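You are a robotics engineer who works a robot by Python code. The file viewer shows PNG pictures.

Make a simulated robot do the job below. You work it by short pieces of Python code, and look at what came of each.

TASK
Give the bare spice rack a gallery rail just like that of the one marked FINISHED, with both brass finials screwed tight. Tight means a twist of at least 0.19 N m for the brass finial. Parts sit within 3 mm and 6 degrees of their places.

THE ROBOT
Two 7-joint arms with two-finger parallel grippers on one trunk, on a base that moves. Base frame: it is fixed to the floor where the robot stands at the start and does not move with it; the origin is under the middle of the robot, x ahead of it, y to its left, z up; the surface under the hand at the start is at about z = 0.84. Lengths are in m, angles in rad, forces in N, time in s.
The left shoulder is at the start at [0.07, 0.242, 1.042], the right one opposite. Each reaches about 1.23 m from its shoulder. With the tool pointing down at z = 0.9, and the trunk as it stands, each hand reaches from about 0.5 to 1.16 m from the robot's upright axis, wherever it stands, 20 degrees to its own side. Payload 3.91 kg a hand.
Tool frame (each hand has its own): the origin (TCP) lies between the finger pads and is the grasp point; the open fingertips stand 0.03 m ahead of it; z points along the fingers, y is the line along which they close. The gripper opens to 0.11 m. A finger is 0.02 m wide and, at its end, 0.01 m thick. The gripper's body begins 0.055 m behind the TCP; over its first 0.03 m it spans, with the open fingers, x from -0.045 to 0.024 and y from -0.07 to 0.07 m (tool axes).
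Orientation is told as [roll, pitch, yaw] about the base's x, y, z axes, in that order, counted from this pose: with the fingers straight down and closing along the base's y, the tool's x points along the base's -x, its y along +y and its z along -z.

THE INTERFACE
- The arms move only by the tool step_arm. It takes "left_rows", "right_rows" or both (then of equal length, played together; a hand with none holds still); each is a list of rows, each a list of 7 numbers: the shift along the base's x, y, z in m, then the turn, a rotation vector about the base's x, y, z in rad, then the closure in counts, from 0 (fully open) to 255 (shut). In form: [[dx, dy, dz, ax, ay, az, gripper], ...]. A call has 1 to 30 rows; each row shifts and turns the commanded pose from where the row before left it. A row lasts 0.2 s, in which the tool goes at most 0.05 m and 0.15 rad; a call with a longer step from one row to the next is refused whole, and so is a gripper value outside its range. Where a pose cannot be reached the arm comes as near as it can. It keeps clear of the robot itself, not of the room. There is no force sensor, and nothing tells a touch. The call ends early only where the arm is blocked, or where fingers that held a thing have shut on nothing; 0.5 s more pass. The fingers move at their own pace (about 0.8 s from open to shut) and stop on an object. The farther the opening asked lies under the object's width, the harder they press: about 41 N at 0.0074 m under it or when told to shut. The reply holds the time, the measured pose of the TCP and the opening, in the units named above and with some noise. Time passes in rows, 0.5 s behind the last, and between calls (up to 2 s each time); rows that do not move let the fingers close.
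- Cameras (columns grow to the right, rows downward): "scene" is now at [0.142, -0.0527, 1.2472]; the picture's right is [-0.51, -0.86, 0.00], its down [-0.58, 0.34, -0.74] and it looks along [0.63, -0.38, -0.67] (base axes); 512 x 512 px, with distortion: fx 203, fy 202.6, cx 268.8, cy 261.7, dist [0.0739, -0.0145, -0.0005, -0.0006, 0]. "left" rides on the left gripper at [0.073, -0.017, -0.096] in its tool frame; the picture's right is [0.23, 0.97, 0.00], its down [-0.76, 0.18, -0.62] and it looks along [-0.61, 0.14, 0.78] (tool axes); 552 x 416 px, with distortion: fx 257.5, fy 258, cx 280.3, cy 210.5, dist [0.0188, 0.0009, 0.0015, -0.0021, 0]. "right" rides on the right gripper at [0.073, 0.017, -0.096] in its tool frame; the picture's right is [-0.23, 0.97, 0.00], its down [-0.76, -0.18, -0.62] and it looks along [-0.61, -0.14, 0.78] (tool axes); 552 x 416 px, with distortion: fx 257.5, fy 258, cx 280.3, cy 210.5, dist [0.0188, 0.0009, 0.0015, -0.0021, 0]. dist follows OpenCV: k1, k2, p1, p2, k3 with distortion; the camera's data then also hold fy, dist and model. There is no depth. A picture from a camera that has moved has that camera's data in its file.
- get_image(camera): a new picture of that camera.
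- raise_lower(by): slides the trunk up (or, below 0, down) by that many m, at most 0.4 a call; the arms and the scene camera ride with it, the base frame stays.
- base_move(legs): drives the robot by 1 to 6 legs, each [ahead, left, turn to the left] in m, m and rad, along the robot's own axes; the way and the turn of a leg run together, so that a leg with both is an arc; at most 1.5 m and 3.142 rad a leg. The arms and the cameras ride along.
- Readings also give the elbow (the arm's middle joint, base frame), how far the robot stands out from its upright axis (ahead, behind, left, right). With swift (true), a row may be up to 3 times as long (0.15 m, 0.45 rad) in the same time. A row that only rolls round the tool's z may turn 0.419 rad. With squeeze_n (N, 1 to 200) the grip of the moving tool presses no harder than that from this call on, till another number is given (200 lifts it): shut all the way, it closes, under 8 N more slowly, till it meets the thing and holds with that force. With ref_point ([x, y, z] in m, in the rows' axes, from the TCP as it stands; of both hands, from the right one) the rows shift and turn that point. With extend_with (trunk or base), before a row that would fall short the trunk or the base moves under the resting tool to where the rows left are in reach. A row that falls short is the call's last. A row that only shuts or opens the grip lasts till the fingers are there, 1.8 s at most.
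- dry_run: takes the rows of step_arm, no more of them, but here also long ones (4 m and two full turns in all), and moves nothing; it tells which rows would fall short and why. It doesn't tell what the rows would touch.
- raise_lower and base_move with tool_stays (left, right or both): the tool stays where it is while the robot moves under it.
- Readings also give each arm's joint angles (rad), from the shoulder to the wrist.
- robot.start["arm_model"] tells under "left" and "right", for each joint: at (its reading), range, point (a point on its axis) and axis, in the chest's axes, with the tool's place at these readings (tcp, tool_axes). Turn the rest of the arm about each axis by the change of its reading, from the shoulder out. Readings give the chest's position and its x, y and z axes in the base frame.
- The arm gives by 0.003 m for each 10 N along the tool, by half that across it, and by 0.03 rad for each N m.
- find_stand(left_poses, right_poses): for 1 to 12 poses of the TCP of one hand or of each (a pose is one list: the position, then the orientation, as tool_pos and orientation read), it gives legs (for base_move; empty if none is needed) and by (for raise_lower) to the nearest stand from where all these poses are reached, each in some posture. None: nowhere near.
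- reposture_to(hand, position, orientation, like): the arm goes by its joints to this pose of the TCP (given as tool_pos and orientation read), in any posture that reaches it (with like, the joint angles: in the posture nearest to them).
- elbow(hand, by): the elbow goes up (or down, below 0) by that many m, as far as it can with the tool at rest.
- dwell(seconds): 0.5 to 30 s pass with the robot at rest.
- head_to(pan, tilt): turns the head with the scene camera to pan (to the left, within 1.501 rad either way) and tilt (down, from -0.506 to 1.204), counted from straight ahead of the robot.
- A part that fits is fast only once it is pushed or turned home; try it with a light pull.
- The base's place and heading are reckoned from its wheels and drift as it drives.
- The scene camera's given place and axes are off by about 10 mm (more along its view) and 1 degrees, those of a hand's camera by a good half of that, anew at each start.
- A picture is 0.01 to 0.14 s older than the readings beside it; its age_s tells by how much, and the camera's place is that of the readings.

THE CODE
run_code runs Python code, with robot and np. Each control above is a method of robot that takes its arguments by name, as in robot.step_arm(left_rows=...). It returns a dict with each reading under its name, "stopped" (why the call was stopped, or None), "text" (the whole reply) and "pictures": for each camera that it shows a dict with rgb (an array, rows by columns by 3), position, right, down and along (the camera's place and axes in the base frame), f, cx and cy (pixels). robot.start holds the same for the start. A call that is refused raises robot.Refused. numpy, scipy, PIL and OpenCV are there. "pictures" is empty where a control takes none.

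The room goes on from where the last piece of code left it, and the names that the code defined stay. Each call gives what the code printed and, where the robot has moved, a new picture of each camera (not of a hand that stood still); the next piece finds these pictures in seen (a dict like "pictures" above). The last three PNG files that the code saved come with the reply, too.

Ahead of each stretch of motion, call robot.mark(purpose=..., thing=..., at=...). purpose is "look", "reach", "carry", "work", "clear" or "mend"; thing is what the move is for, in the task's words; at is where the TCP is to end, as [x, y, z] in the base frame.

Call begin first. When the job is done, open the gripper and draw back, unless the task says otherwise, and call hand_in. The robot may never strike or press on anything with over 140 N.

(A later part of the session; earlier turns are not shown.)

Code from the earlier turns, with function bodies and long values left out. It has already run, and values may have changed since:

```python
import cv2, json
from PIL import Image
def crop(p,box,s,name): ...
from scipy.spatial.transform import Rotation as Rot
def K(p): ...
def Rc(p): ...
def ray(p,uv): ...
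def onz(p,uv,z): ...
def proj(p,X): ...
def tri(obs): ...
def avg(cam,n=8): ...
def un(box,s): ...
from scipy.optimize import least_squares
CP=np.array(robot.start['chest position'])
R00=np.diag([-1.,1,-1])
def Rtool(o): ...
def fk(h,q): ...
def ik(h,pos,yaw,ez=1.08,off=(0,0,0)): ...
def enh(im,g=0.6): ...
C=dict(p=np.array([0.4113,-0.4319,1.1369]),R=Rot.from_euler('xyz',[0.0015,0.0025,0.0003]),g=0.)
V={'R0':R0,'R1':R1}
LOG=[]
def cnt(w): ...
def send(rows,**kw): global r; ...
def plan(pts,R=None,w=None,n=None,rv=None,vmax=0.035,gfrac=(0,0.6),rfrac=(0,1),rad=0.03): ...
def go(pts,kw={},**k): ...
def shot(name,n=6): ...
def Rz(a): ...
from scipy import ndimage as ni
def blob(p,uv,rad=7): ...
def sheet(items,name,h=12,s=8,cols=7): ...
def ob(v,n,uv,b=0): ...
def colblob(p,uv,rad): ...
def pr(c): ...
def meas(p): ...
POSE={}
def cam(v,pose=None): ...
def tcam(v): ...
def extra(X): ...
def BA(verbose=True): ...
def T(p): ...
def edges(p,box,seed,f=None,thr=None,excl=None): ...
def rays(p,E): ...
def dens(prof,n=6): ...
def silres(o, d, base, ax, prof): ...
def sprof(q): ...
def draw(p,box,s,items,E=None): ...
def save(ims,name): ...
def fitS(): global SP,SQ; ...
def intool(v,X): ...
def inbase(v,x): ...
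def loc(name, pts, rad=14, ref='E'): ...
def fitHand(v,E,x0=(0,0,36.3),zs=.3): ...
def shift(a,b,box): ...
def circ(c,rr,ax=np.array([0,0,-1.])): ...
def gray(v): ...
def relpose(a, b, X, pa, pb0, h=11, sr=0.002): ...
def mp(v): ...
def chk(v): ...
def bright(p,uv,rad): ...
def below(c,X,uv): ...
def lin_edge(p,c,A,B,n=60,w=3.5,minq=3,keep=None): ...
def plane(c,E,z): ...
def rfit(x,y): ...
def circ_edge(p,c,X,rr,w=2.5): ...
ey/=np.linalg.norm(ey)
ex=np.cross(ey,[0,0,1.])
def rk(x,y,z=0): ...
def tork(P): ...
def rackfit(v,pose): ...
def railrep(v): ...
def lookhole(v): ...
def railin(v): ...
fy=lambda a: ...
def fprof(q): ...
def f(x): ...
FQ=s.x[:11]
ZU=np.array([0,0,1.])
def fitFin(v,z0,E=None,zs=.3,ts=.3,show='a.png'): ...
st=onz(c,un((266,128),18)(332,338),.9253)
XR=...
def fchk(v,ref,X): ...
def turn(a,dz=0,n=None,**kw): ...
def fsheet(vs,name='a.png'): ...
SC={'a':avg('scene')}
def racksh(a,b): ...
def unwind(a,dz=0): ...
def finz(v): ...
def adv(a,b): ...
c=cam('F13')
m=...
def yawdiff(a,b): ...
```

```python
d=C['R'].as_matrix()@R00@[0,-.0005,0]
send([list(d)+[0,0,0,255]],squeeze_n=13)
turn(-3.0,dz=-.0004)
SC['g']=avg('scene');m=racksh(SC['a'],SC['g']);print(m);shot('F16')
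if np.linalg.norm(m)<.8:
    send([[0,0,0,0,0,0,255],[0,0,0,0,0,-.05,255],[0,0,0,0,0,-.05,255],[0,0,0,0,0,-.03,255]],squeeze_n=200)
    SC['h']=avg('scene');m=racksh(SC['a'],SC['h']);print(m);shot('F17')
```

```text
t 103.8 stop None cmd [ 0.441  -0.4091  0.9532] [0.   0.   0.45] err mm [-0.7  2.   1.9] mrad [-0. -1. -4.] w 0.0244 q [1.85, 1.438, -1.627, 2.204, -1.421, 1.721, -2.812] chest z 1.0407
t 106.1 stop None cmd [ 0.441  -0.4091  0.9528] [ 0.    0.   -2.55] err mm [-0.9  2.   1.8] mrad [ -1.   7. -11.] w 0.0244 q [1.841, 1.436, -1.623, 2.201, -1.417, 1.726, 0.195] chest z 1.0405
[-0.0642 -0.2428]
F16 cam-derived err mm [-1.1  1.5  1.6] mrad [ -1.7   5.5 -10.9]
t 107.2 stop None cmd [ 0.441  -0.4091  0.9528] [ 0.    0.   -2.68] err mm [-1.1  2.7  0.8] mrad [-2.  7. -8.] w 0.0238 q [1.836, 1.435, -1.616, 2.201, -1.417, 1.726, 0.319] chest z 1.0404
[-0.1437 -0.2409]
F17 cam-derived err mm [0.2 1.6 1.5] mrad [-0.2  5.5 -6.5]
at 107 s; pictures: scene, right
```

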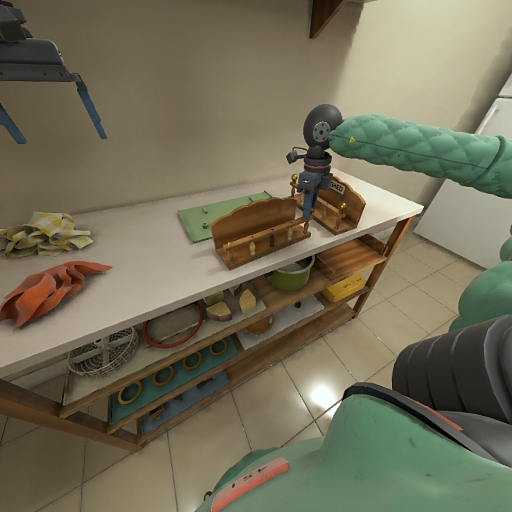

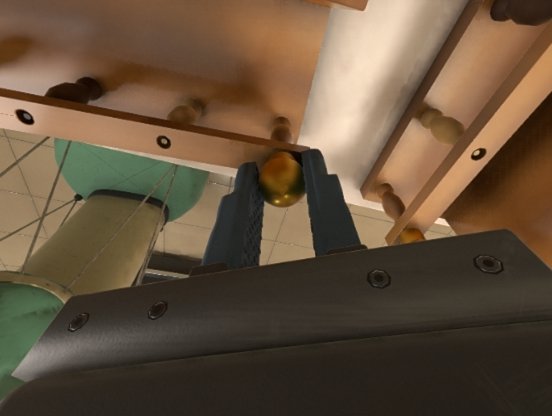

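```python
def defl(i):
    cp_,cR,rr=LOG[i];p_,R_,_=fk('right',rr['right_joint angles']);p_=p_+[-.1215,.0507,rr['chest position'][2]-CP[2]]
    e=Rot.from_matrix(Rtool(rr['right_orientation'])@R_.T).as_rotvec();e2=(Rot.from_euler('xyz',rr['right_orientation'])*cR.inv()).as_rotvec()
    print(i,rr['time_s'],'yaw',round(cR.as_euler('xyz')[2],2),'w',rr['right_width'],'tcp-fk mm',((rr['right_tool_pos']-p_)*1e3).round(1),'mrad',(e*1e3).round(1),'| tcp-cmd z',round((rr['right_tool_pos'][2]-cp_[2])*1e3,1),'yaw',round(e2[2]*1e3,1))
for i in range(len(LOG)):defl(i)
```

```text
0 4.1 yaw 0.0 w 0.0446 tcp-fk mm [-0.9 -0.5  0.5] mrad [ 4.3  9.3 -0.5] | tcp-cmd z 2.3 yaw -0.0
1 5.9 yaw 0.0 w 0.0446 tcp-fk mm [ 0.5  1.  -1.1] mrad [2.5 9.8 0.5] | tcp-cmd z 2.9 yaw -0.0
2 7.6 yaw 0.0 w 0.0446 tcp-fk mm [-1.2  1.7 -2.1] mrad [ 3.6 10.7  1. ] | tcp-cmd z 1.4 yaw -0.0
3 9.5 yaw 0.0 w 0.0147 tcp-fk mm [-1.4  1.6 -2.2] mrad [ 3.  10.7  0.8] | tcp-cmd z 1.7 yaw -0.0
4 10.7 yaw 0.0 w 0.0147 tcp-fk mm [ 1.1  1.7 -0.3] mrad [ 3.6 10.4  0.6] | tcp-cmd z 1.8 yaw -0.0
5 13.7 yaw 0.0 w 0.0147 tcp-fk mm [-2.3  1.5  0.9] mrad [ 2.9 10.1 -0.3] | tcp-cmd z 2.7 yaw -0.0
6 14.8 yaw 0.0 w 0.0147 tcp-fk mm [-1.9  1.1 -1. ] mrad [ 3.1 12.6  0.7] | tcp-cmd z 1.7 yaw -0.0
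7 16.1 yaw 0.0 w 0.0147 tcp-fk mm [-3.   0.7  0.4] mrad [2.3 8.8 0.5] | tcp-cmd z 5.6 yaw 1.0
8 16.8 yaw 0.0 w 0.0147 tcp-fk mm [-1.8  2.  -1.3] mrad [2.9 9.5 0.1] | tcp-cmd z 0.2 yaw 1.0
9 17.3 yaw 0.0 w 0.0396 tcp-fk mm [-1.4  2.5 -1.5] mrad [4.6 8.5 2.1] | tcp-cmd z 1.2 yaw 1.0
10 18.6 yaw 0.0 w 0.0396 tcp-fk mm [-1.3  0.1  0.4] mrad [ 5.5  7.  -0.2] | tcp-cmd z 1.4 yaw 1.0
11 21.9 yaw 0.0 w 0.0396 tcp-fk mm [0.8 2.4 0.2] mrad [ 0.7  9.6 -1.2] | tcp-cmd z 2.9 yaw -1.0
12 23.7 yaw 0.0 w 0.0148 tcp-fk mm [ 0.7  2.  -0.5] mrad [3.3 9.6 0.6] | tcp-cmd z 3.2 yaw -0.0
13 27.9 yaw 0.0 w 0.0148 tcp-fk mm [-2.4  0.7  0.7] mrad [ 1.4  9.2 -0.1] | tcp-cmd z 2.0 yaw -2.0
14 29.4 yaw 0.0 w 0.0148 tcp-fk mm [-2.3  0.9  1.1] mrad [ 1.5  8.7 -0.4] | tcp-cmd z 5.9 yaw -2.0
15 30.1 yaw 0.0 w 0.0148 tcp-fk mm [-1.6  0.6  1.8] mrad [ 2.9  8.5 -1.7] | tcp-cmd z 1.9 yaw -2.0
16 30.7 yaw 0.0 w 0.0398 tcp-fk mm [-2.2  1.4  1.1] mrad [ 1.4 10.5 -1.7] | tcp-cmd z 2.4 yaw -2.0
17 34.0 yaw 0.0 w 0.0398 tcp-fk mm [ 0.2  0.6 -1.7] mrad [ 1.2  9.8 -0. ] | tcp-cmd z 2.0 yaw -2.0
18 35.8 yaw 0.0 w 0.0146 tcp-fk mm [ 0.5  3.  -1.6] mrad [ 2.6  8.4 -0.3] | tcp-cmd z 2.5 yaw -2.0
19 39.4 yaw 0.0 w 0.0146 tcp-fk mm [-1.5  0.6 -1. ] mrad [ 3.1  7.9 -0.3] | tcp-cmd z 1.1 yaw -2.0
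20 41.3 yaw 0.0 w 0.0149 tcp-fk mm [-2.   1.7  3.1] mrad [ 2.4  7.5 -1.8] | tcp-cmd z 7.9 yaw 1.0
21 42.1 yaw 0.0 w 0.0145 tcp-fk mm [-1.7  1.5  0.9] mrad [ 0.2  9.5 -2.3] | tcp-cmd z 2.1 yaw -1.0
22 43.2 yaw 0.0 w 0.0145 tcp-fk mm [0.3 1.5 0.5] mrad [2.2 7.5 0.2] | tcp-cmd z 1.3 yaw 1.1
23 44.3 yaw 0.0 w 0.0145 tcp-fk mm [-1.7  0.6  0.4] mrad [ 2.3  9.9 -0.7] | tcp-cmd z 3.4 yaw 1.1
24 45.2 yaw 0.0 w 0.0145 tcp-fk mm [-1.6  0.6 -0.4] mrad [2.8 9.2 1.1] | tcp-cmd z 1.4 yaw 1.1
25 46.3 yaw 0.0 w 0.0145 tcp-fk mm [-1.4  2.4 -0.2] mrad [3.6 9.7 0.3] | tcp-cmd z 1.1 yaw 1.1
26 47.2 yaw 0.0 w 0.0145 tcp-fk mm [-1.2  2.4  0.6] mrad [2.7 8.9 0.6] | tcp-cmd z 2.0 yaw 0.2
27 47.8 yaw 0.0 w 0.0254 tcp-fk mm [-1.2  2.7  0.4] mrad [3.6 9.  0.5] | tcp-cmd z 1.8 yaw 0.1
28 48.7 yaw 0.0 w 0.0254 tcp-fk mm [-2.3  1.9  0.9] mrad [ 4.1  7.5 -0.4] | tcp-cmd z 1.7 yaw -0.0
29 50.1 yaw 0.0 w 0.0413 tcp-fk mm [-1.   1.1  0. ] mrad [ 2.3 11.4  0.4] | tcp-cmd z 2.4 yaw -0.0
30 53.8 yaw -1.6 w 0.0413 tcp-fk mm [ 0.3  2.5 -2.7] mrad [ 1.5 10.9 -0.6] | tcp-cmd z 3.9 yaw 1.3
31 54.9 yaw -1.6 w 0.0413 tcp-fk mm [ 0.3  1.4 -6. ] mrad [ 1.7 11.6 -2.6] | tcp-cmd z 0.1 yaw 1.3
32 55.4 yaw -1.6 w 0.0171 tcp-fk mm [ 0.3  3.6 -4.3] mrad [ 0.8  9.9 -0.6] | tcp-cmd z 2.5 yaw 1.3
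33 59.7 yaw -1.54 w 0.0171 tcp-fk mm [-0.5  1.   2.1] mrad [ 2.4  8.5 -0.4] | tcp-cmd z 2.9 yaw -4.2
34 61.0 yaw -1.53 w 0.0171 tcp-fk mm [-1.6  0.3  0.5] mrad [2.1 8.6 2.9] | tcp-cmd z 1.2 yaw -0.7
35 62.1 yaw -1.53 w 0.0171 tcp-fk mm [-1.4  1.8  0.4] mrad [1.1 8.6 2.6] | tcp-cmd z 2.0 yaw 1.3
36 63.9 yaw -1.53 w 0.0171 tcp-fk mm [-2.8  0.7  0.8] mrad [1.8 6.1 1.6] | tcp-cmd z 5.0 yaw 1.3
37 64.7 yaw -1.53 w 0.046 tcp-fk mm [-1.4  2.   0.6] mrad [2.7 9.  1.5] | tcp-cmd z 2.9 yaw 1.3
38 69.2 yaw 0.3 w 0.046 tcp-fk mm [-1.7  0.8 -3.9] mrad [ 3.2  8.7 -0.7] | tcp-cmd z 1.2 yaw 1.0
39 70.1 yaw 0.3 w 0.0238 tcp-fk mm [-1.   0.1 -4.5] mrad [ 2.2 10.8 -0.9] | tcp-cmd z 1.4 yaw -0.0
40 73.0 yaw 0.45 w 0.0238 tcp-fk mm [-0.3  0.4  0. ] mrad [ 2.8  9.2 -0.8] | tcp-cmd z 1.9 yaw -3.0
41 74.3 yaw 0.45 w 0.0238 tcp-fk mm [-1.9  0.5 -0.6] mrad [ 1.6 12.  -2.4] | tcp-cmd z 1.7 yaw -5.0
42 75.4 yaw 0.45 w 0.0238 tcp-fk mm [-2.   0.9 -0.5] mrad [ 1.3 12.7 -1.2] | tcp-cmd z 1.6 yaw -5.0
43 76.1 yaw 0.45 w 0.0238 tcp-fk mm [-1.7  1.   1.6] mrad [ 1.5 10.  -1. ] | tcp-cmd z 4.8 yaw -5.0
44 77.9 yaw -1.8 w 0.024 tcp-fk mm [-2.   0.7  1.7] mrad [2.1 7.8 0.2] | tcp-cmd z 4.8 yaw 2.0
45 80.1 yaw 1.08 w 0.024 tcp-fk mm [-2.5 -0.3  1.3] mrad [2.9 8.8 0.9] | tcp-cmd z 3.6 yaw -1.2
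46 84.2 yaw 0.45 w 0.0373 tcp-fk mm [-2.9 -0.7 -0.6] mrad [ 3.4  9.1 -0.3] | tcp-cmd z 2.1 yaw 6.0
47 85.2 yaw 0.45 w 0.0243 tcp-fk mm [-2.5 -0.2 -1. ] mrad [ 0.5 10.2  0.9] | tcp-cmd z 1.6 yaw -1.0
48 87.3 yaw -2.35 w 0.0243 tcp-fk mm [-3.1 -0.7 -1. ] mrad [ 3.8 10.1 -0.7] | tcp-cmd z 2.1 yaw 1.0
49 89.3 yaw 1.08 w 0.0243 tcp-fk mm [-2.6 -0.4  0.8] mrad [ 2.   8.9 -1.1] | tcp-cmd z 3.6 yaw -7.2
50 93.2 yaw 0.45 w 0.0371 tcp-fk mm [-2.2 -0.5  0.6] mrad [5.3 8.5 0.6] | tcp-cmd z 3.0 yaw 1.0
51 94.3 yaw 0.45 w 0.0241 tcp-fk mm [-1.8  0.   0.4] mrad [4.7 7.9 1.8] | tcp-cmd z 2.5 yaw 2.0
52 96.5 yaw -2.95 w 0.0241 tcp-fk mm [-2.1  1.2  0. ] mrad [ 1.8  7.5 -1.6] | tcp-cmd z 1.5 yaw -3.0
53 98.3 yaw 1.08 w 0.0241 tcp-fk mm [-1.8  0.3 -0. ] mrad [ 3.3  5.6 -2. ] | tcp-cmd z 1.6 yaw -2.2
54 99.2 yaw 1.08 w 0.0368 tcp-fk mm [-1.   1.7  0.7] mrad [3.1 6.1 1.9] | tcp-cmd z 1.5 yaw -2.2
55 102.5 yaw 0.45 w 0.0368 tcp-fk mm [-1.2  0.9 -0.3] mrad [ 2.2  8.4 -2.9] | tcp-cmd z 1.3 yaw -1.0
56 103.8 yaw 0.45 w 0.0244 tcp-fk mm [-2.1  0.9 -0.4] mrad [ 4.1 10.6  0. ] | tcp-cmd z 1.9 yaw -4.0
57 106.1 yaw -2.55 w 0.0244 tcp-fk mm [-2.   1.1  1.5] mrad [3.3 8.  0.2] | tcp-cmd z 1.8 yaw -11.0
58 107.2 yaw -2.68 w 0.0238 tcp-fk mm [-2.7  1.2 -0.2] mrad [ 1.8  9.2 -4. ] | tcp-cmd z 0.8 yaw -8.0
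at 107 s; pictures: none, as the robot has not moved
```

```python
def trk(a,b,uvz,h=8,dy=None):
    pa_=mp(a);c=cam(a,pa_);X=[onz(c,q[:2],q[2]) for q in uvz]
    R0_=V[b]['cmd'][1]*V[a]['cmd'][1].inv()*pa_[1]
    pb=relpose(a,b,X,pa_,(pa_[0],R0_),h=h,sr=.005);print('  vs commanded change: mm',((pb[0]-pa_[0])*1e3).round(2),'mrad',((pb[1]*R0_.inv()).as_rotvec()*1e3).round(1))
trk('F16','F17',[(478,128,.915),(440,105,.885),(368,187,.855),(400,233,.914)])
trk('F16','F17',[(165,153,.915),(35,145,.915),(283,122,.857),(96,108,.857)])
save([V['F16']['rgb'][:290],V['F17']['rgb'][:290]],'a.png')
```

```text
F17 [-0.73 -0.4   0.47  4.76  5.51 10.85] [ 0.13 -0.08 -3.91  4.73  0.04 -0.13 -0.02  0.03]
  vs commanded change: mm [-0.73 -0.4   0.47] mrad [ 4.8  5.5 10.8]
Traceback (most recent call last):
  File "code65", line 7, in <module>
    trk('F16','F17',[(165,153,.915),(35,145,.915),(283,122,.857),(96,108,.857)])
    ~~~^^^^^^^^^^^^^^^^^^^^^^^^^^^^^^^^^^^^^^^^^^^^^^^^^^^^^^^^^^^^^^^^^^^^^^^^^
  File "code65", line 5, in trk
    pb=relpose(a,b,X,pa_,(pa_[0],R0_),h=h,sr=.005);print('  vs commanded change: mm',((pb[0]-pa_[0])*1e3).round(2),'mrad',((pb[1]*R0_.inv()).as_rotvec()*1e3).round(1))
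  File "code33", line 14, in relpose
    w=np.array([[1,0,8],[0,1,8]],'f4');cc,w=cv2.findTransformECC(gray(a)[c[1]-h:c[1]+h+1,c[0]-h:c[0]+h+1].copy(),Ib,w,cv2.MOTION_TRANSLATION,(3,100,1e-6),None,3)
                                            ~~~~~~~~~~~~~~~~~~~~^^^^^^^^^^^^^^^^^^^^^^^^^^^^^^^^^^^^^^^^^^^^^^^^^^^^^^^^^^^^^^^^^^^^^^^^^^^^^^^^^^^^^^^^^^^^^^^^^
cv2.error: OpenCV(4.12.0) /io/opencv/modules/video/src/ecc.cpp:589: error: (-7:Iterations do not converge) The algorithm stopped before its convergence. The correlation is going to be minimized. Images may be uncorrelated or non-overlapped in function 'findTransformECC'
at 107 s; pictures: none, as the robot has not moved
```

```python
def cpose(v): return (np.array([.4395,-.4075,V[v]['rd'][0][2]-.0005]),Rot.from_rotvec([.002,.001,0])*V[v]['cmd'][1])
def ortho(v,pose,z=.915,x=(.36,.60),y=(-.60,-.24),s=2500):
    X,Y=np.meshgrid(np.arange(*x,1/s),np.arange(y[1],y[0],-1/s));c=cam(v,pose);P=(np.c_[X.ravel(),Y.ravel(),np.full(X.size,z)]-c['position'])@Rc(c)
    U=pr(P);U[P[:,2]<.02]=-5;return cv2.remap(enh(V[v]['rgb'],.8),U[:,0].reshape(X.shape).astype('f4'),U[:,1].reshape(X.shape).astype('f4'),cv2.INTER_CUBIC)
save([ortho(v,cpose(v),s=1800) for v in('F15','F16','F17')],'a.png')
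```

```text
at 107 s; pictures: a.png
```

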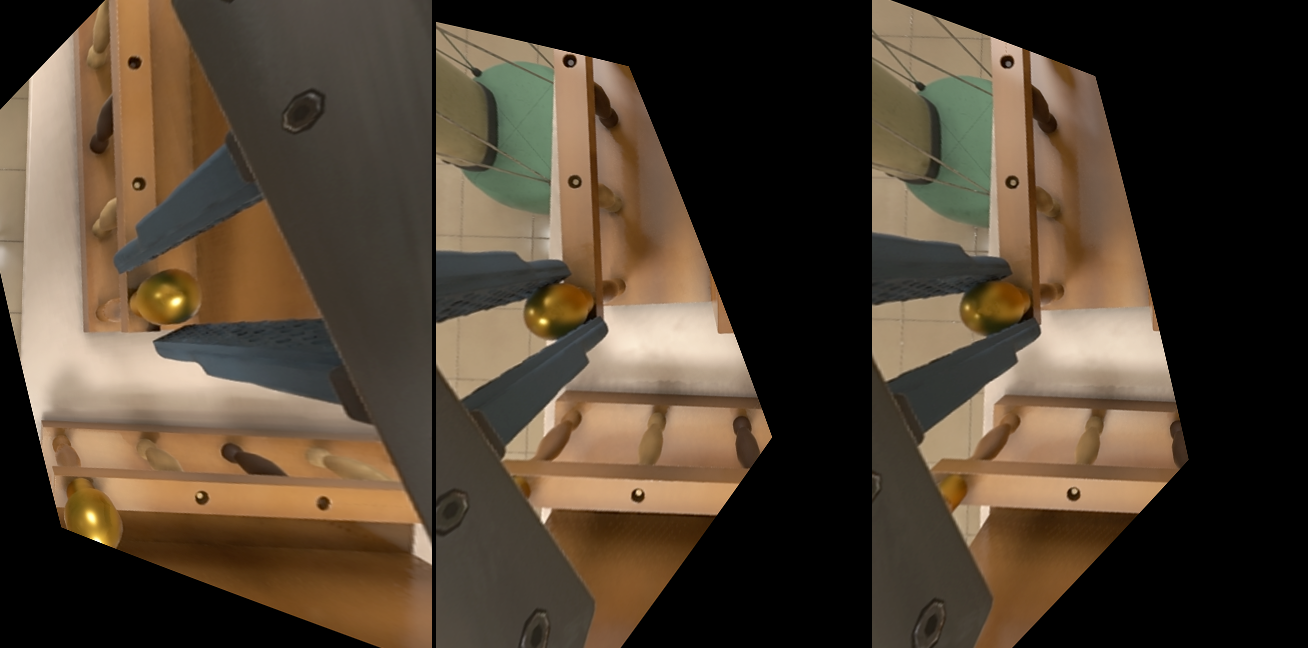

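```python
HO={'r2':[.437,-.3413],'r3':[.4345,-.274],'g1':[.472,-.5155],'g2':[.5395,-.519]}
def gauge(v,HO=HO,pose=None):
    c=cam(v,pose or cpose(v));P={}
    for n,q in HO.items():
        X=np.r_[q,.915];u=proj(c,X)
        if (X-c['position'])@c['along']<.03 or not(12<u[0]<540 and 14<u[1]<285-u[0]*.125):continue
        for w in(3.5,1.5):e=circ_edge(V[v],c,X,.00375,w);X[:2]=e[:2]/1e3
        if 3.3<e[2]<4.2:P[n]=e[:2]
    ks=list(P);o={}
    for i,a in enumerate(ks):
        for b in ks[i+1:]:
            d=P[b]-P[a];d0=np.array(HO[b])-HO[a];o[a+b]=round(float(-np.arctan2(d0[0]*d[1]-d0[1]*d[0],d0@d)*1e3),1)
    print(v,'lag mrad',o,'reading',((mp(v)[1]*V[v]['cmd'][1].inv()).as_rotvec()*1e3).round(1),{k:p.tolist() for k,p in P.items()})
for v in('F5','F6','F7','F8','F9','F10','F11','F12','F13','F14','F14o','F15','F16','F17'):gauge(v)
```

```text
F5 lag mrad {'r2r3': -0.6, 'r2g1': 0.2, 'r2g2': -1.2, 'r3g1': 0.4, 'r3g2': 0.1, 'g1g2': -5.2} reading [-1.1  3.1 -4.8] {'r2': [436.67, -341.46], 'r3': [434.12, -273.88], 'g1': [471.38, -514.41], 'g2': [538.51, -517.54]}
F6 lag mrad {'r2r3': -2.6, 'r2g1': 6.7, 'r2g2': 5.8, 'r3g1': 4.4, 'r3g2': 5.0, 'g1g2': -7.5} reading [-1.  -0.3 -4.3] {'r2': [437.61, -340.1], 'r3': [434.89, -271.74], 'g1': [471.71, -515.88], 'g2': [539.35, -518.88]}
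F7 lag mrad {} reading [1.9 1.4 1.9] {'r2': [436.65, -341.12]}
F8 lag mrad {'r2g1': -2.9} reading [ 3.2 -3.3 -1.7] {'r2': [434.99, -340.62], 'g1': [470.57, -515.11]}
F9 lag mrad {'r2r3': 0.6, 'r2g1': 10.2, 'r2g2': 8.3, 'r3g1': 7.5, 'r3g2': 6.6, 'g1g2': 2.2} reading [ 6.5 -0.7  5. ] {'r2': [437.54, -340.53], 'r3': [435.08, -273.24], 'g1': [470.8, -515.27], 'g2': [538.47, -518.93]}
F10 lag mrad {'r2r3': 1.1, 'r2g1': 5.4, 'r2g2': 5.5, 'r3g1': 4.3, 'r3g2': 5.1, 'g1g2': -3.6} reading [ 1.2  0.5 -2.3] {'r2': [436.61, -341.14], 'r3': [434.18, -273.76], 'g1': [470.59, -515.1], 'g2': [537.51, -518.33]}
F11 lag mrad {'r2g1': 9.9} reading [ 0.4  0.4 -0.3] {'r2': [437.71, -340.69], 'g1': [470.99, -515.23]}
F12 lag mrad {'r2g1': -0.4} reading [ 0.7 -0.1 -7.8] {'r2': [435.95, -341.25], 'g1': [471.07, -515.7]}
F13 lag mrad {'r2r3': -1.6, 'r2g1': 7.9, 'r2g2': 7.8, 'r3g1': 5.4, 'r3g2': 6.2, 'g1g2': -4.8} reading [3.2 0.2 0.9] {'r2': [437.6, -340.7], 'r3': [434.97, -272.85], 'g1': [471.43, -516.25], 'g2': [538.83, -519.42]}
F14 lag mrad {'r2g1': -4.6} reading [-0.3 -1.4 -3. ] {'r2': [435.37, -340.47], 'g1': [471.3, -515.12]}
F14o lag mrad {} reading [ 0.4 -0.5 -2.5] {'g1': [471.38, -515.73]}
F15 lag mrad {'r2r3': 0.1, 'r2g1': 0.5, 'r2g2': -0.4, 'r3g1': 0.3, 'r3g2': -0.2, 'g1g2': -6.8} reading [ 5.3 -1.3 -0.4] {'r2': [436.96, -341.92], 'r3': [434.47, -274.67], 'g1': [471.91, -516.31], 'g2': [539.39, -519.35]}
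F16 lag mrad {'r2r3': -5.4, 'r2g1': -0.2, 'r3g1': -1.7} reading [ -1.5   6.5 -11. ] {'r2': [436.86, -340.7], 'r3': [434.0, -273.53], 'g1': [471.94, -515.12]}
F17 lag mrad {'r2r3': -3.7, 'r2g1': 3.3, 'r3g1': 1.4} reading [-1.2  6.1 -7.2] {'r2': [437.59, -340.98], 'r3': [434.86, -274.1], 'g1': [471.81, -514.24]}
at 107 s; pictures: none, as the robot has not moved
```

```python
turn(-1.9,dz=-.0002,squeeze_n=18)
SC['i']=avg('scene');m=racksh(SC['a'],SC['i']);print(m);shot('F18');gauge('F18')
if np.linalg.norm(m)<.8:
    send([[0,0,0,0,0,0,255],[0,0,0,0,0,-.06,255],[0,0,0,0,0,-.06,255],[0,0,0,0,0,-.03,255]],squeeze_n=200)
    SC['j']=avg('scene');m=racksh(SC['a'],SC['j']);print(m);shot('F19');gauge('F19')
```

```text
t 108.5 stop None cmd [ 0.441  -0.4091  0.9526] [0.     0.     1.7032] err mm [-1.2  2.6  0.7] mrad [ 6. -1. -5.] w 0.0244 q [1.901, 1.442, -1.684, 2.204, -1.414, 1.707, 2.215] chest z 1.0413
[ 0.1522 -0.2304]
F18 cam-derived err mm [-0.9  1.7  2.5] mrad [ 5.9 -1.  -6.6]
F18 lag mrad {} reading [ 6.1 -1.1 -5.9] {'r2': [437.27, -342.12]}
t 109.7 stop None cmd [ 0.441  -0.4091  0.9526] [0.     0.     1.5532] err mm [-1.6  2.4  0.7] mrad [ 5. -2. -4.] w 0.0237 q [1.894, 1.442, -1.677, 2.206, -1.414, 1.707, 2.365] chest z 1.0412
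[ 0.1188 -0.2755]
F19 cam-derived err mm [-2.2  1.3  2. ] mrad [ 6.1 -1.6 -6.1]
F19 lag mrad {} reading [ 5.5 -1.8 -5.2] {'r2': [436.99, -342.18]}
at 110 s; pictures: scene, right
```

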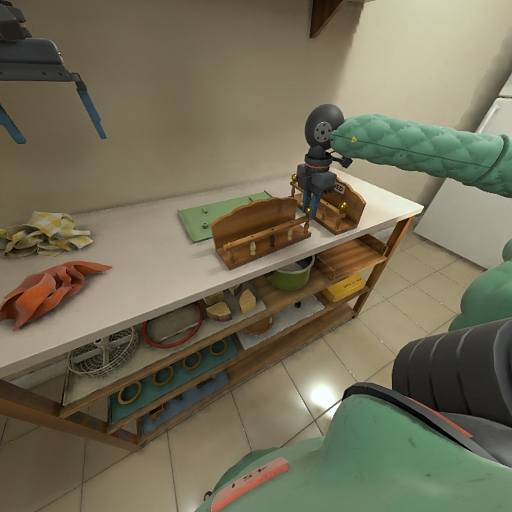

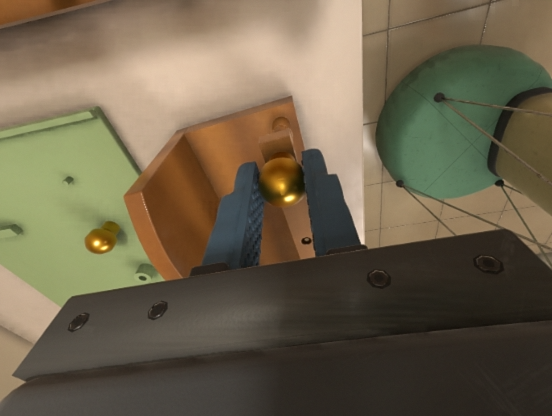

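```python
for i in range(2):
    turn(-.235,n=2);m=racksh(SC['a'],avg('scene'));print(m)
    if np.linalg.norm(m)>.8:break
shot('F20');gauge('F20')
a=shift('F14','F20',(250,125,290,150));b=shift('F14','F20',(270,175,300,200));print(a,b,a[1]/.72-b[1]/1.12);yawdiff('F14','F20')
save([draw(tcam(v),(245,120,312,212),7,[]) for v in('F12','F14','F20')],'a.png')
```

```text
t 110.4 stop None cmd [ 0.441  -0.4091  0.9526] [0.     0.     1.3182] err mm [-1.5  2.7  0.7] mrad [ 4. -4. -2.] w 0.0237 q [1.883, 1.442, -1.665, 2.206, -1.417, 1.71, 2.601] chest z 1.0413
[ 0.0821 -0.3261]
t 111.1 stop None cmd [ 0.441  -0.4091  0.9526] [0.     0.     1.0832] err mm [-1.4  2.6  0.6] mrad [ 4. -5. -1.] w 0.0237 q [1.873, 1.442, -1.655, 2.206, -1.419, 1.712, 2.833] chest z 1.0413
[ 0.132 -0.368]
F20 cam-derived err mm [-1.4  2.7  2.3] mrad [ 4.4 -2.5 -2.6]
F20 lag mrad {'r2g1': 7.9} reading [ 4.2 -4.  -1.9] {'r2': [436.74, -341.79], 'g1': [470.1, -514.9]}
[0.0338 0.8066] [0.1515 0.5268] 0.6499744596935455
hand yaw change mrad 4.59 shift [ 0.17 -0.07] n 53 res 1.15
at 111 s; pictures: scene, right, a.png
```

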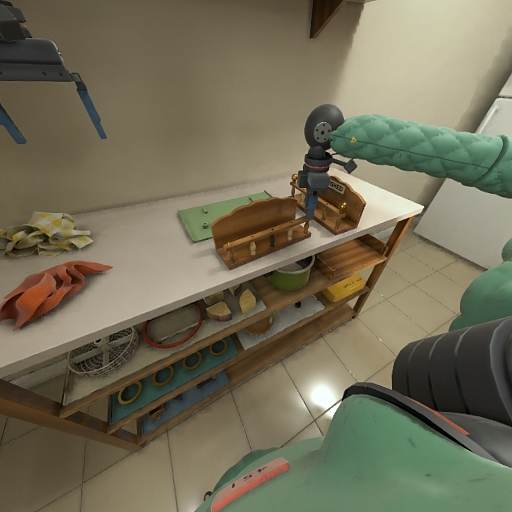

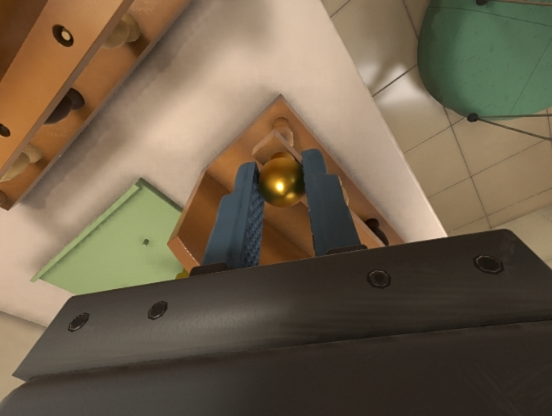

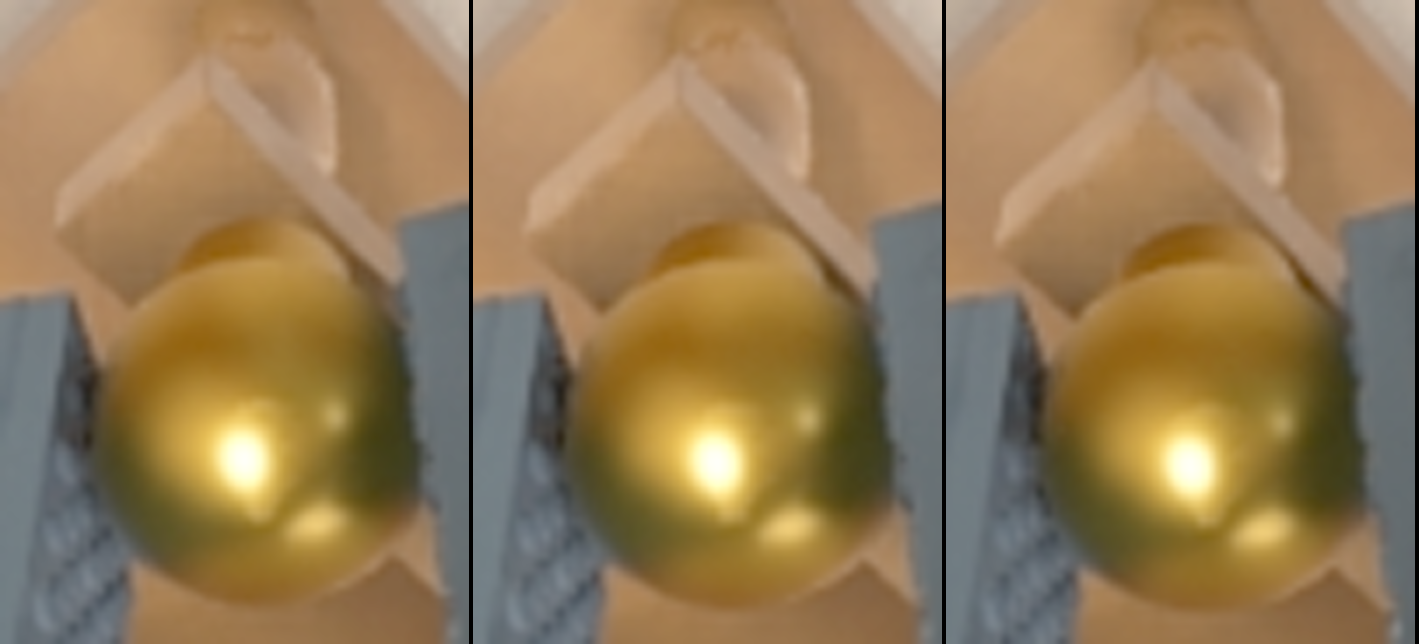

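```python
send([[0,0,0,0,0,0,cnt(.037)]]);shot('F20o');yawdiff('F20','F20o');gauge('F20o')
send([[0,0,0,0,0,5.65/14,C['g']]]*14)
shot('F21',10);POSE['F21']=relpose('F15','F21',XR,POSE['F15'],mp('F21'),h=8);print(POSE['F21'][0])
adv('F15','F21');adv('F13','F21');gauge('F21')
save([draw(cam(v),(254,140,312,212),8,it) for v,it in(('F15',[]),('F21',[]),('F21',[(np.r_[st[:2],.915],ZU,fprof(FQ))]))],'a.png')
```

```text
t 112.0 stop None cmd [ 0.441  -0.4091  0.9526] [0.     0.     1.0832] err mm [-1.3  2.6  0.9] mrad [ 5. -4. -1.] w 0.0367 q [1.873, 1.442, -1.655, 2.206, -1.417, 1.712, 2.834] chest z 1.0413
F20o cam-derived err mm [-1.3  2.7  2.5] mrad [ 5.6 -1.7 -2.8]
hand yaw change mrad -7.05 shift [0.16 0.03] n 46 res 0.61
F20o lag mrad {'r2g1': 1.6} reading [ 5.2 -2.7 -2. ] {'r2': [436.11, -341.76], 'g1': [470.55, -514.6]}
t 115.4 stop None cmd [ 0.441  -0.4091  0.9526] [0.   0.   0.45] err mm [-1.6  2.5  0.4] mrad [ 0.  1. -7.] w 0.0367 q [1.798, 1.44, -1.578, 2.206, -1.422, 1.724, -2.808] chest z 1.0418
F21 cam-derived err mm [0.8 2.9 1.1] mrad [ 1.9  1.5 -7.2]
F21 [-1.29 -0.31  0.05 -0.81  1.5   5.9 ] [-0.16  0.07 -0.02 -0.05  0.17  0.11  0.07 -0.04 -0.04  0.16 -0.06 -0.11  0.09 -0.14]
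[ 0.4393 -0.4067  0.9534]
ball [ 0.2601 -0.2525] rail [0.3362 0.83  ] [0.5154 0.4701] advance mm ~ 1.38
ball [-0.7395  0.5093] rail [-1.3989  1.7   ] [-0.2608  1.4934] advance mm ~ 1.91
F21 lag mrad {'r2r3': 0.2, 'r2g1': 1.4, 'r2g2': -0.5, 'r3g1': 1.4, 'r3g2': 0.6, 'g1g2': -8.3} reading [ 1.2  1.4 -7.1] {'r2': [436.53, -342.29], 'r3': [434.05, -275.17], 'g1': [470.9, -514.63], 'g2': [537.74, -517.54]}
at 115 s; pictures: scene, right, a.png
```

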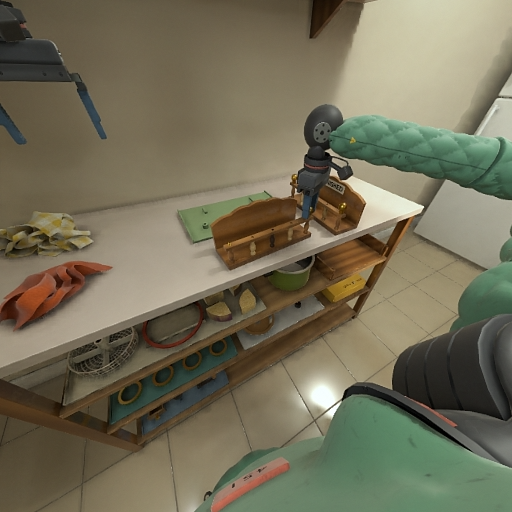

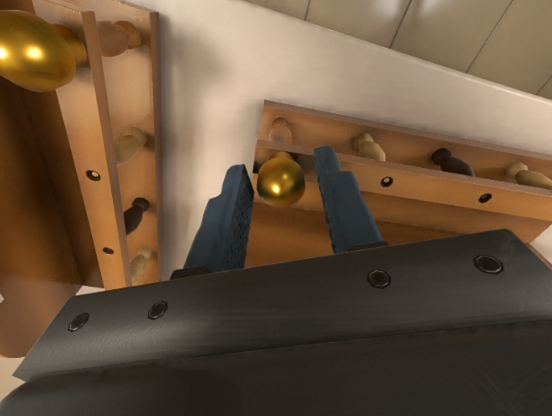

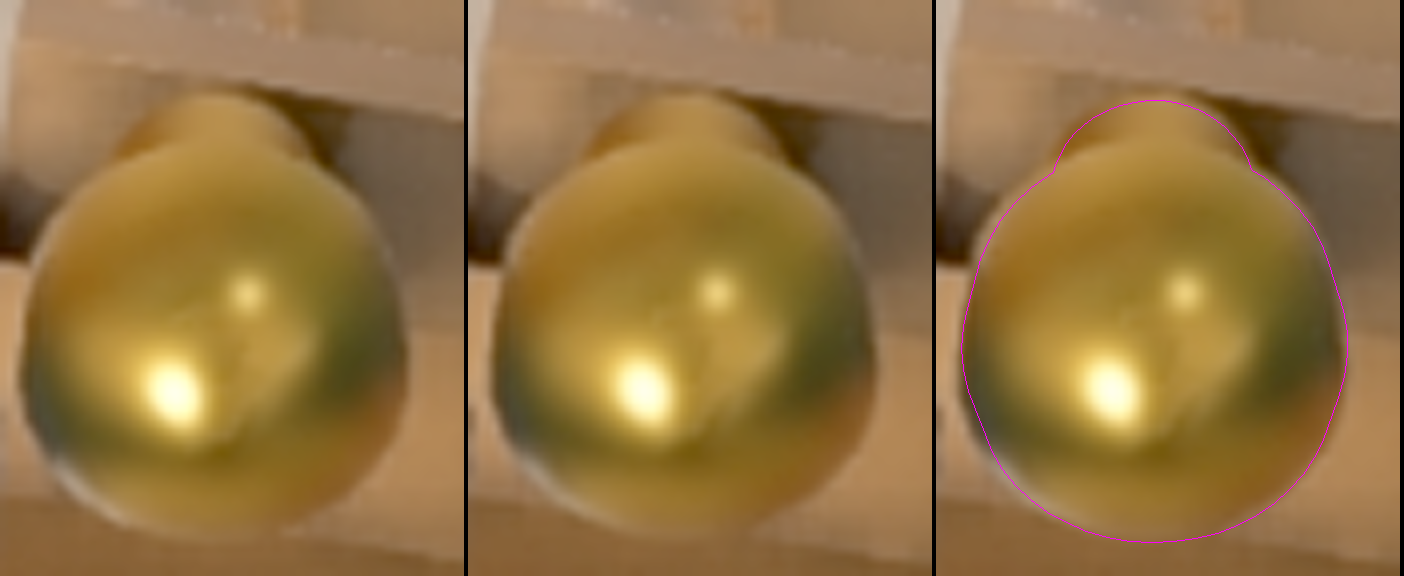

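```python
d=C['R'].as_matrix()@R00@[0,-.0005,0]
send([list(d)+[0,0,0,255]]);shot('F22');gauge('F22')
SC['k']=avg('scene')
for i in range(2):
    turn(-.16,n=2);m=racksh(SC['k'],avg('scene'));print(m);shot(f'F23{i}');gauge(f'F23{i}')
    if np.linalg.norm(m)>.8:break
```

```text
t 116.2 stop None cmd [ 0.4412 -0.4095  0.9526] [0.   0.   0.45] err mm [-1.9  2.   0.3] mrad [ 2.  2. -7.] w 0.0237 q [1.798, 1.44, -1.576, 2.204, -1.421, 1.724, -2.81] chest z 1.0418
F22 cam-derived err mm [-0.   0.5  0.8] mrad [ 1.2  1.9 -7.6]
F22 lag mrad {'r2r3': -1.0, 'r2g1': -0.2, 'r2g2': -2.0, 'r3g1': -0.3, 'r3g2': -1.1, 'g1g2': -8.7} reading [ 1.7  2.  -7.3] {'r2': [436.06, -341.95], 'r3': [433.51, -275.08], 'g1': [470.7, -514.14], 'g2': [537.5, -517.02]}
t 117.0 stop None cmd [ 0.4412 -0.4095  0.9526] [0.   0.   0.29] err mm [-1.8  1.5  0.3] mrad [ 3. -1. -3.] w 0.0237 q [1.871, 1.44, -1.653, 2.204, -1.417, 1.714, -2.655] chest z 1.0414
[0.0958 0.0458]
F230 cam-derived err mm [-1.   1.8  1.4] mrad [ 3.6  0.9 -4.4]
F230 lag mrad {'r2r3': 3.3, 'r2g1': 5.8, 'r3g1': 5.3} reading [ 3.5 -0.1 -3.7] {'r2': [436.29, -341.78], 'r3': [434.03, -274.92], 'g1': [469.85, -513.97]}
t 117.7 stop None cmd [ 0.4412 -0.4095  0.9526] [0.   0.   0.13] err mm [-0.9  2.1  0.6] mrad [ 3. -2. -1.] w 0.0237 q [1.862, 1.442, -1.646, 2.204, -1.419, 1.714, -2.498] chest z 1.0414
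[0.1744 0.0417]
F231 cam-derived err mm [-0.5  1.6  2. ] mrad [ 2.7 -0.4 -3.3]
F231 lag mrad {'r2r3': 4.6, 'r2g1': 5.4, 'r3g1': 5.4} reading [ 3.  -1.  -2.1] {'r2': [436.57, -341.47], 'r3': [434.39, -274.52], 'g1': [470.23, -513.86]}
at 118 s; pictures: scene, right
```

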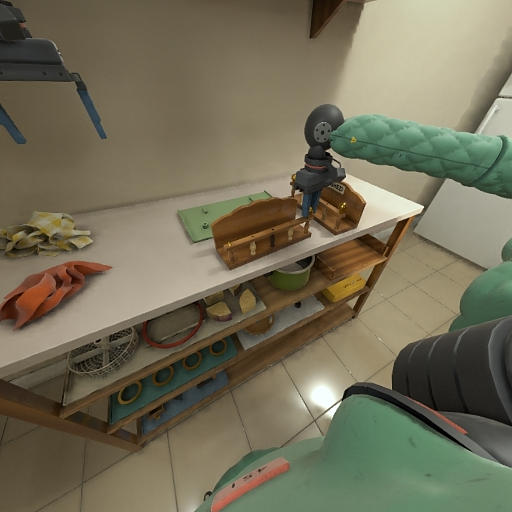

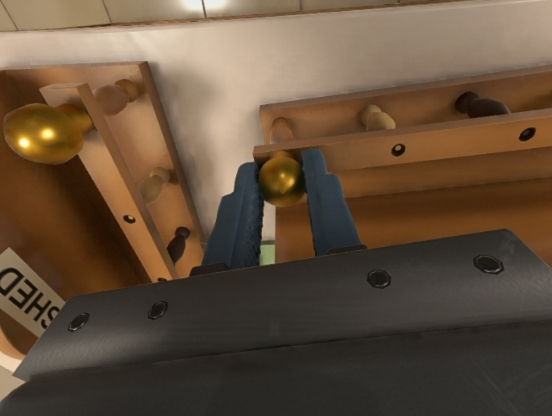

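```python
def ballimg(v,ref='F13',s=6):
    d=shift(ref,v,(268,172,298,198));xs=(np.arange(56*s)+.5)/s-28;X,Y=np.meshgrid(282+d[0]+xs,180+d[1]+xs)
    return cv2.remap(V[v]['rgb'].astype('f4'),X.astype('f4'),Y.astype('f4'),cv2.INTER_CUBIC)
vs=['F9','F13','F15','F21'];B=[np.log(np.clip(ballimg(v),0,255).mean(2)+5) for v in vs];mB=np.mean(B,0)
D=[b-mB for b in B];D=[d-cv2.GaussianBlur(d,(0,0),40) for d in D]
save([np.dstack([np.clip(128+2500*cv2.GaussianBlur(d,(0,0),3),0,255).astype('u1')]*3) for d in D],'a.png')
a=V['F231']['rgb'][95:172,0:100].astype('f4');a=cv2.resize(a,None,fx=7,fy=7,interpolation=cv2.INTER_CUBIC);l=np.log(np.clip(a,0,255).mean(2)+8)
hp=np.clip(128+1800*(cv2.GaussianBlur(l,(0,0),3)-cv2.GaussianBlur(l,(0,0),14)),0,255).astype('u1');save([enh(np.clip(a,0,255)),np.dstack([hp]*3)],'b.png')
```

```text
at 118 s; pictures: a.png, b.png
```

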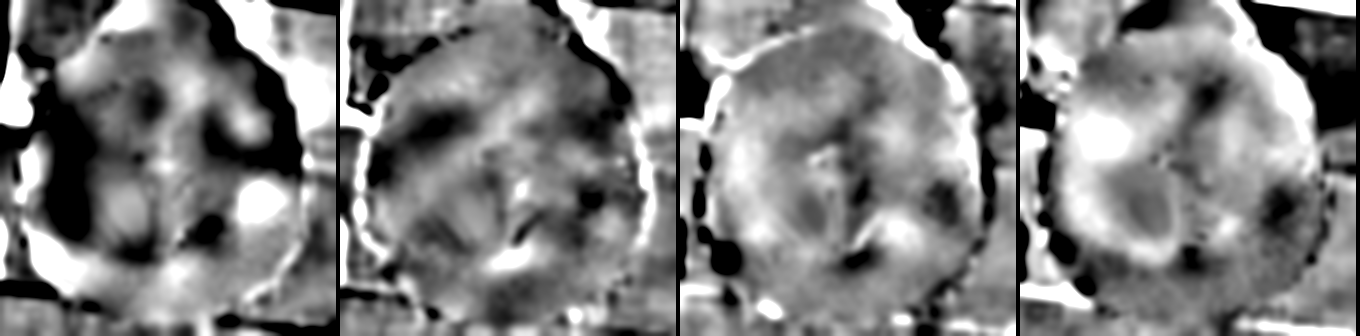

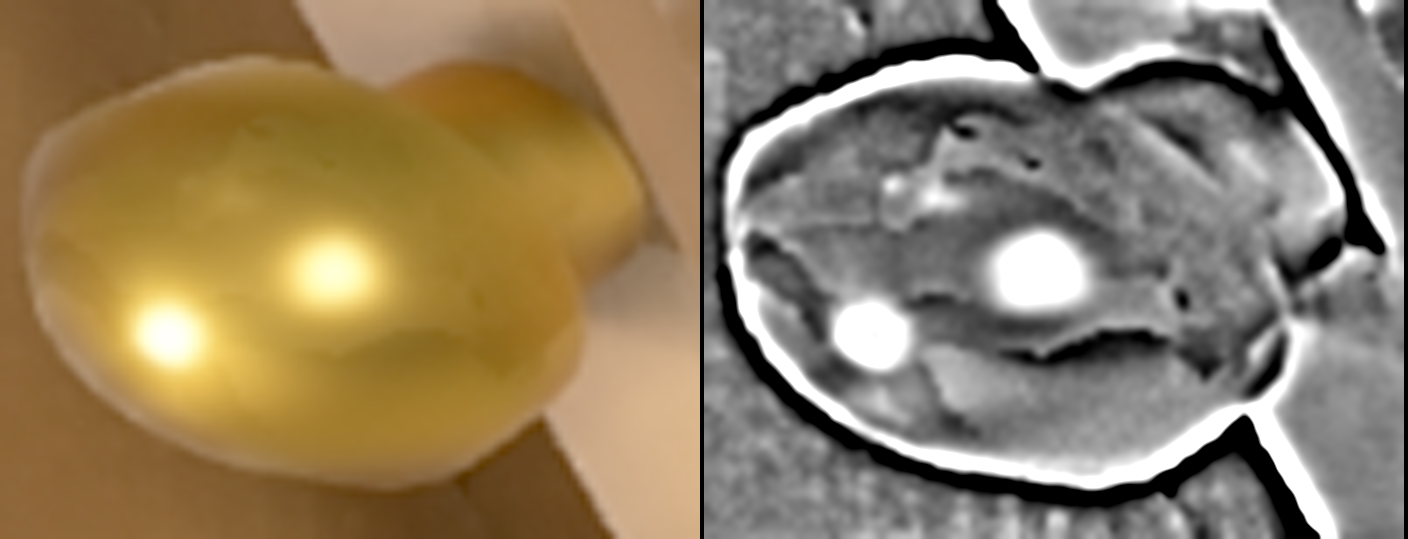

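```python
def gapview(v,sx=.4395,sy=-.4075,pose=None):
    pose=pose or (np.array([sx,sy,V[v]['rd'][0][2]-.0005]),mp(v)[1]);c=cam(v,pose);p=V[v]
    dn=(c['position']-[sx,sy,0])[:2];a0=np.arctan2(dn[1],dn[0]);a=a0+np.linspace(-.9,.9,31);cen=np.array([sx,sy,.915])
    for w in(3.,1.3):
        U=proj(c,cen+.0075*np.c_[np.cos(a),np.sin(a),0*a]);nn=U-proj(c,cen);nn/=np.linalg.norm(nn,axis=1)[:,None]
        k=np.arange(-w,w+.01,.05);Q=U[:,None]+nn[:,None]*k[None,:,None];im=p['rgb'].astype(float);F=(im[...,0]+im[...,1])/2-1.3*im[...,2]
        g=-ni.gaussian_filter1d(ni.map_coordinates(F,[Q[...,1],Q[...,0]],order=3),10,axis=1,order=1,mode='nearest');E=U+nn*k[g.argmax(1)][:,None];P=plane(c,E,.915)*1e3
        s=least_squares(lambda q:(np.hypot(P[:,0]-q[0],P[:,1]-q[1])-7.5)/.1,cen[:2]*1e3,loss='cauchy');cen[:2]=s.x/1e3
    sg=np.sign(dn[0]);din=np.sign(-.27-sy);A=np.array([sx,sy,.915])+sg*.009*ex
    E2=lin_edge(p,c,A+din*ey*.035,A+din*ey*.11,50,w=2.2,minq=1);P=plane(c,E2,.915);q=rfit((P-cen)@ey,(P-cen)@ex)
    tn=abs(dn[0])/(c['position'][2]-.915)
    print(v,'side',sg,'centre to near rail edge',q,'tan',round(tn,2));return draw(c,(262,138,302,168),8,[(cen,ZU,[(0,7.5)])],E)
ims=[gapview(v) for v in('F9','F10','F11','F13','F15','F16','F17','F21','F22','F230','F231')];ims.append(ims[0]*0)
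Image.fromarray(np.vstack([np.hstack(ims[i:i+4]) for i in(0,4,8)])).save('a.png')
```

```text
F9 side -1.0 centre to near rail edge (array([-10.56,  -3.71]), 50, 0.087) tan 0.51
F10 side -1.0 centre to near rail edge (array([-10.82,   2.8 ]), 50, 0.087) tan 0.51
F11 side 1.0 centre to near rail edge (array([10.08, -1.92]), 50, 0.026) tan 0.44
F13 side -1.0 centre to near rail edge (array([-10.3 ,  -2.18]), 50, 0.121) tan 0.51
F15 side -1.0 centre to near rail edge (array([-9.86, -0.3 ]), 50, 0.132) tan 0.52
F16 side 1.0 centre to near rail edge (array([9.51, 0.29]), 50, 0.012) tan 0.51
F17 side 1.0 centre to near rail edge (array([ 9.55, -1.29]), 50, 0.044) tan 0.53
F21 side -1.0 centre to near rail edge (array([-9.48,  4.86]), 50, 0.092) tan 0.53
F22 side -1.0 centre to near rail edge (array([-9.24,  2.97]), 46, 0.108) tan 0.53
F230 side -1.0 centre to near rail edge (array([-9.3 ,  4.87]), 45, 0.067) tan 0.54
F231 side -1.0 centre to near rail edge (array([-8.89,  2.78]), 49, 0.083) tan 0.54
at 118 s; pictures: a.png
```

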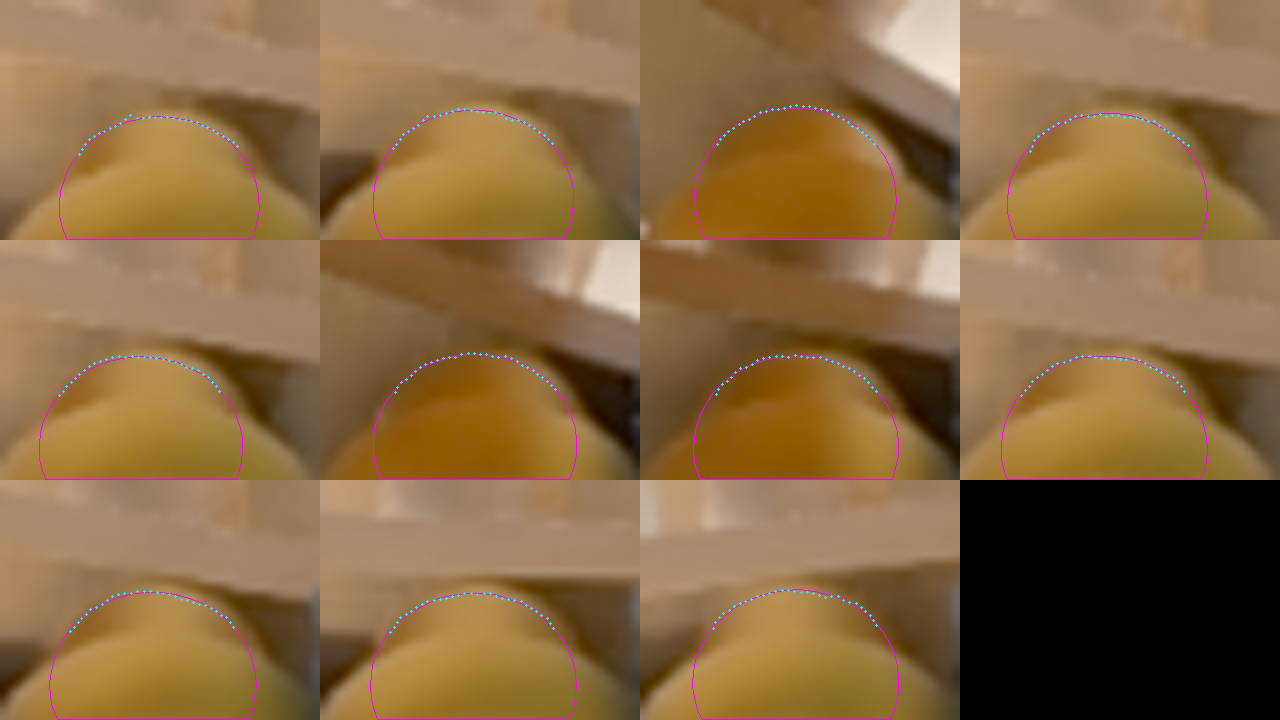

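```python
for i in range(4):
    turn(-.22,n=2);m=racksh(SC['k'],avg('scene'));print(m);shot(f'F24{i}');gauge(f'F24{i}')
    if np.linalg.norm(m)>.8:break
```

```text
t 118.6 stop None cmd [ 0.4412 -0.4095  0.9526] [ 0.    0.   -0.09] err mm [-0.7  2.2  0.6] mrad [ 1. -1. -6.] w 0.0237 q [1.852, 1.44, -1.634, 2.204, -1.421, 1.716, -2.272] chest z 1.0414
[0.0301 0.0067]
F240 cam-derived err mm [-0.1 -0.4  1.3] mrad [ 2.8 -2.8 -6.3]
F240 lag mrad {'r2g1': 1.2} reading [ 1.8 -1.9 -6.1] {'r2': [436.15, -341.25], 'g1': [470.6, -513.77]}
t 119.4 stop None cmd [ 0.4412 -0.4095  0.9526] [ 0.    0.   -0.31] err mm [-1.   2.4  0.5] mrad [ 3. -3. -7.] w 0.0237 q [1.843, 1.442, -1.623, 2.204, -1.421, 1.717, -2.053] chest z 1.0414
[-0.0316 -0.0155]
F241 cam-derived err mm [-0.6  0.4  1.3] mrad [ 3.4 -2.8 -6.3]
F241 lag mrad {'r2g1': 5.0} reading [ 3.3 -3.  -6.7] {'r2': [436.63, -341.02], 'g1': [470.49, -514.02]}
t 120.2 stop None cmd [ 0.4412 -0.4095  0.9526] [ 0.    0.   -0.53] err mm [-1.   2.4  0.5] mrad [ 1. -2. -4.] w 0.0237 q [1.833, 1.44, -1.613, 2.206, -1.422, 1.719, -1.833] chest z 1.0414
[-0.0862  0.0173]
F242 cam-derived err mm [0.2 0.7 0.3] mrad [ 2.  -1.9 -3.2]
F242 lag mrad {} reading [ 1.6 -1.9 -3.6] {'r2': [436.75, -340.87]}
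t 120.9 stop None cmd [ 0.4412 -0.4095  0.9526] [ 0.    0.   -0.75] err mm [-1.4  1.9  0.5] mrad [ 2. -2. -3.] w 0.0237 q [1.824, 1.442, -1.602, 2.206, -1.422, 1.721, -1.616] chest z 1.0414
[ 0.127  -0.0497]
F243 cam-derived err mm [-1.6  0.2  0.6] mrad [ 3.1 -2.6 -3.9]
F243 lag mrad {} reading [ 2.6 -2.3 -3.4] {'r2': [437.14, -340.68]}
at 121 s; pictures: scene, right
```

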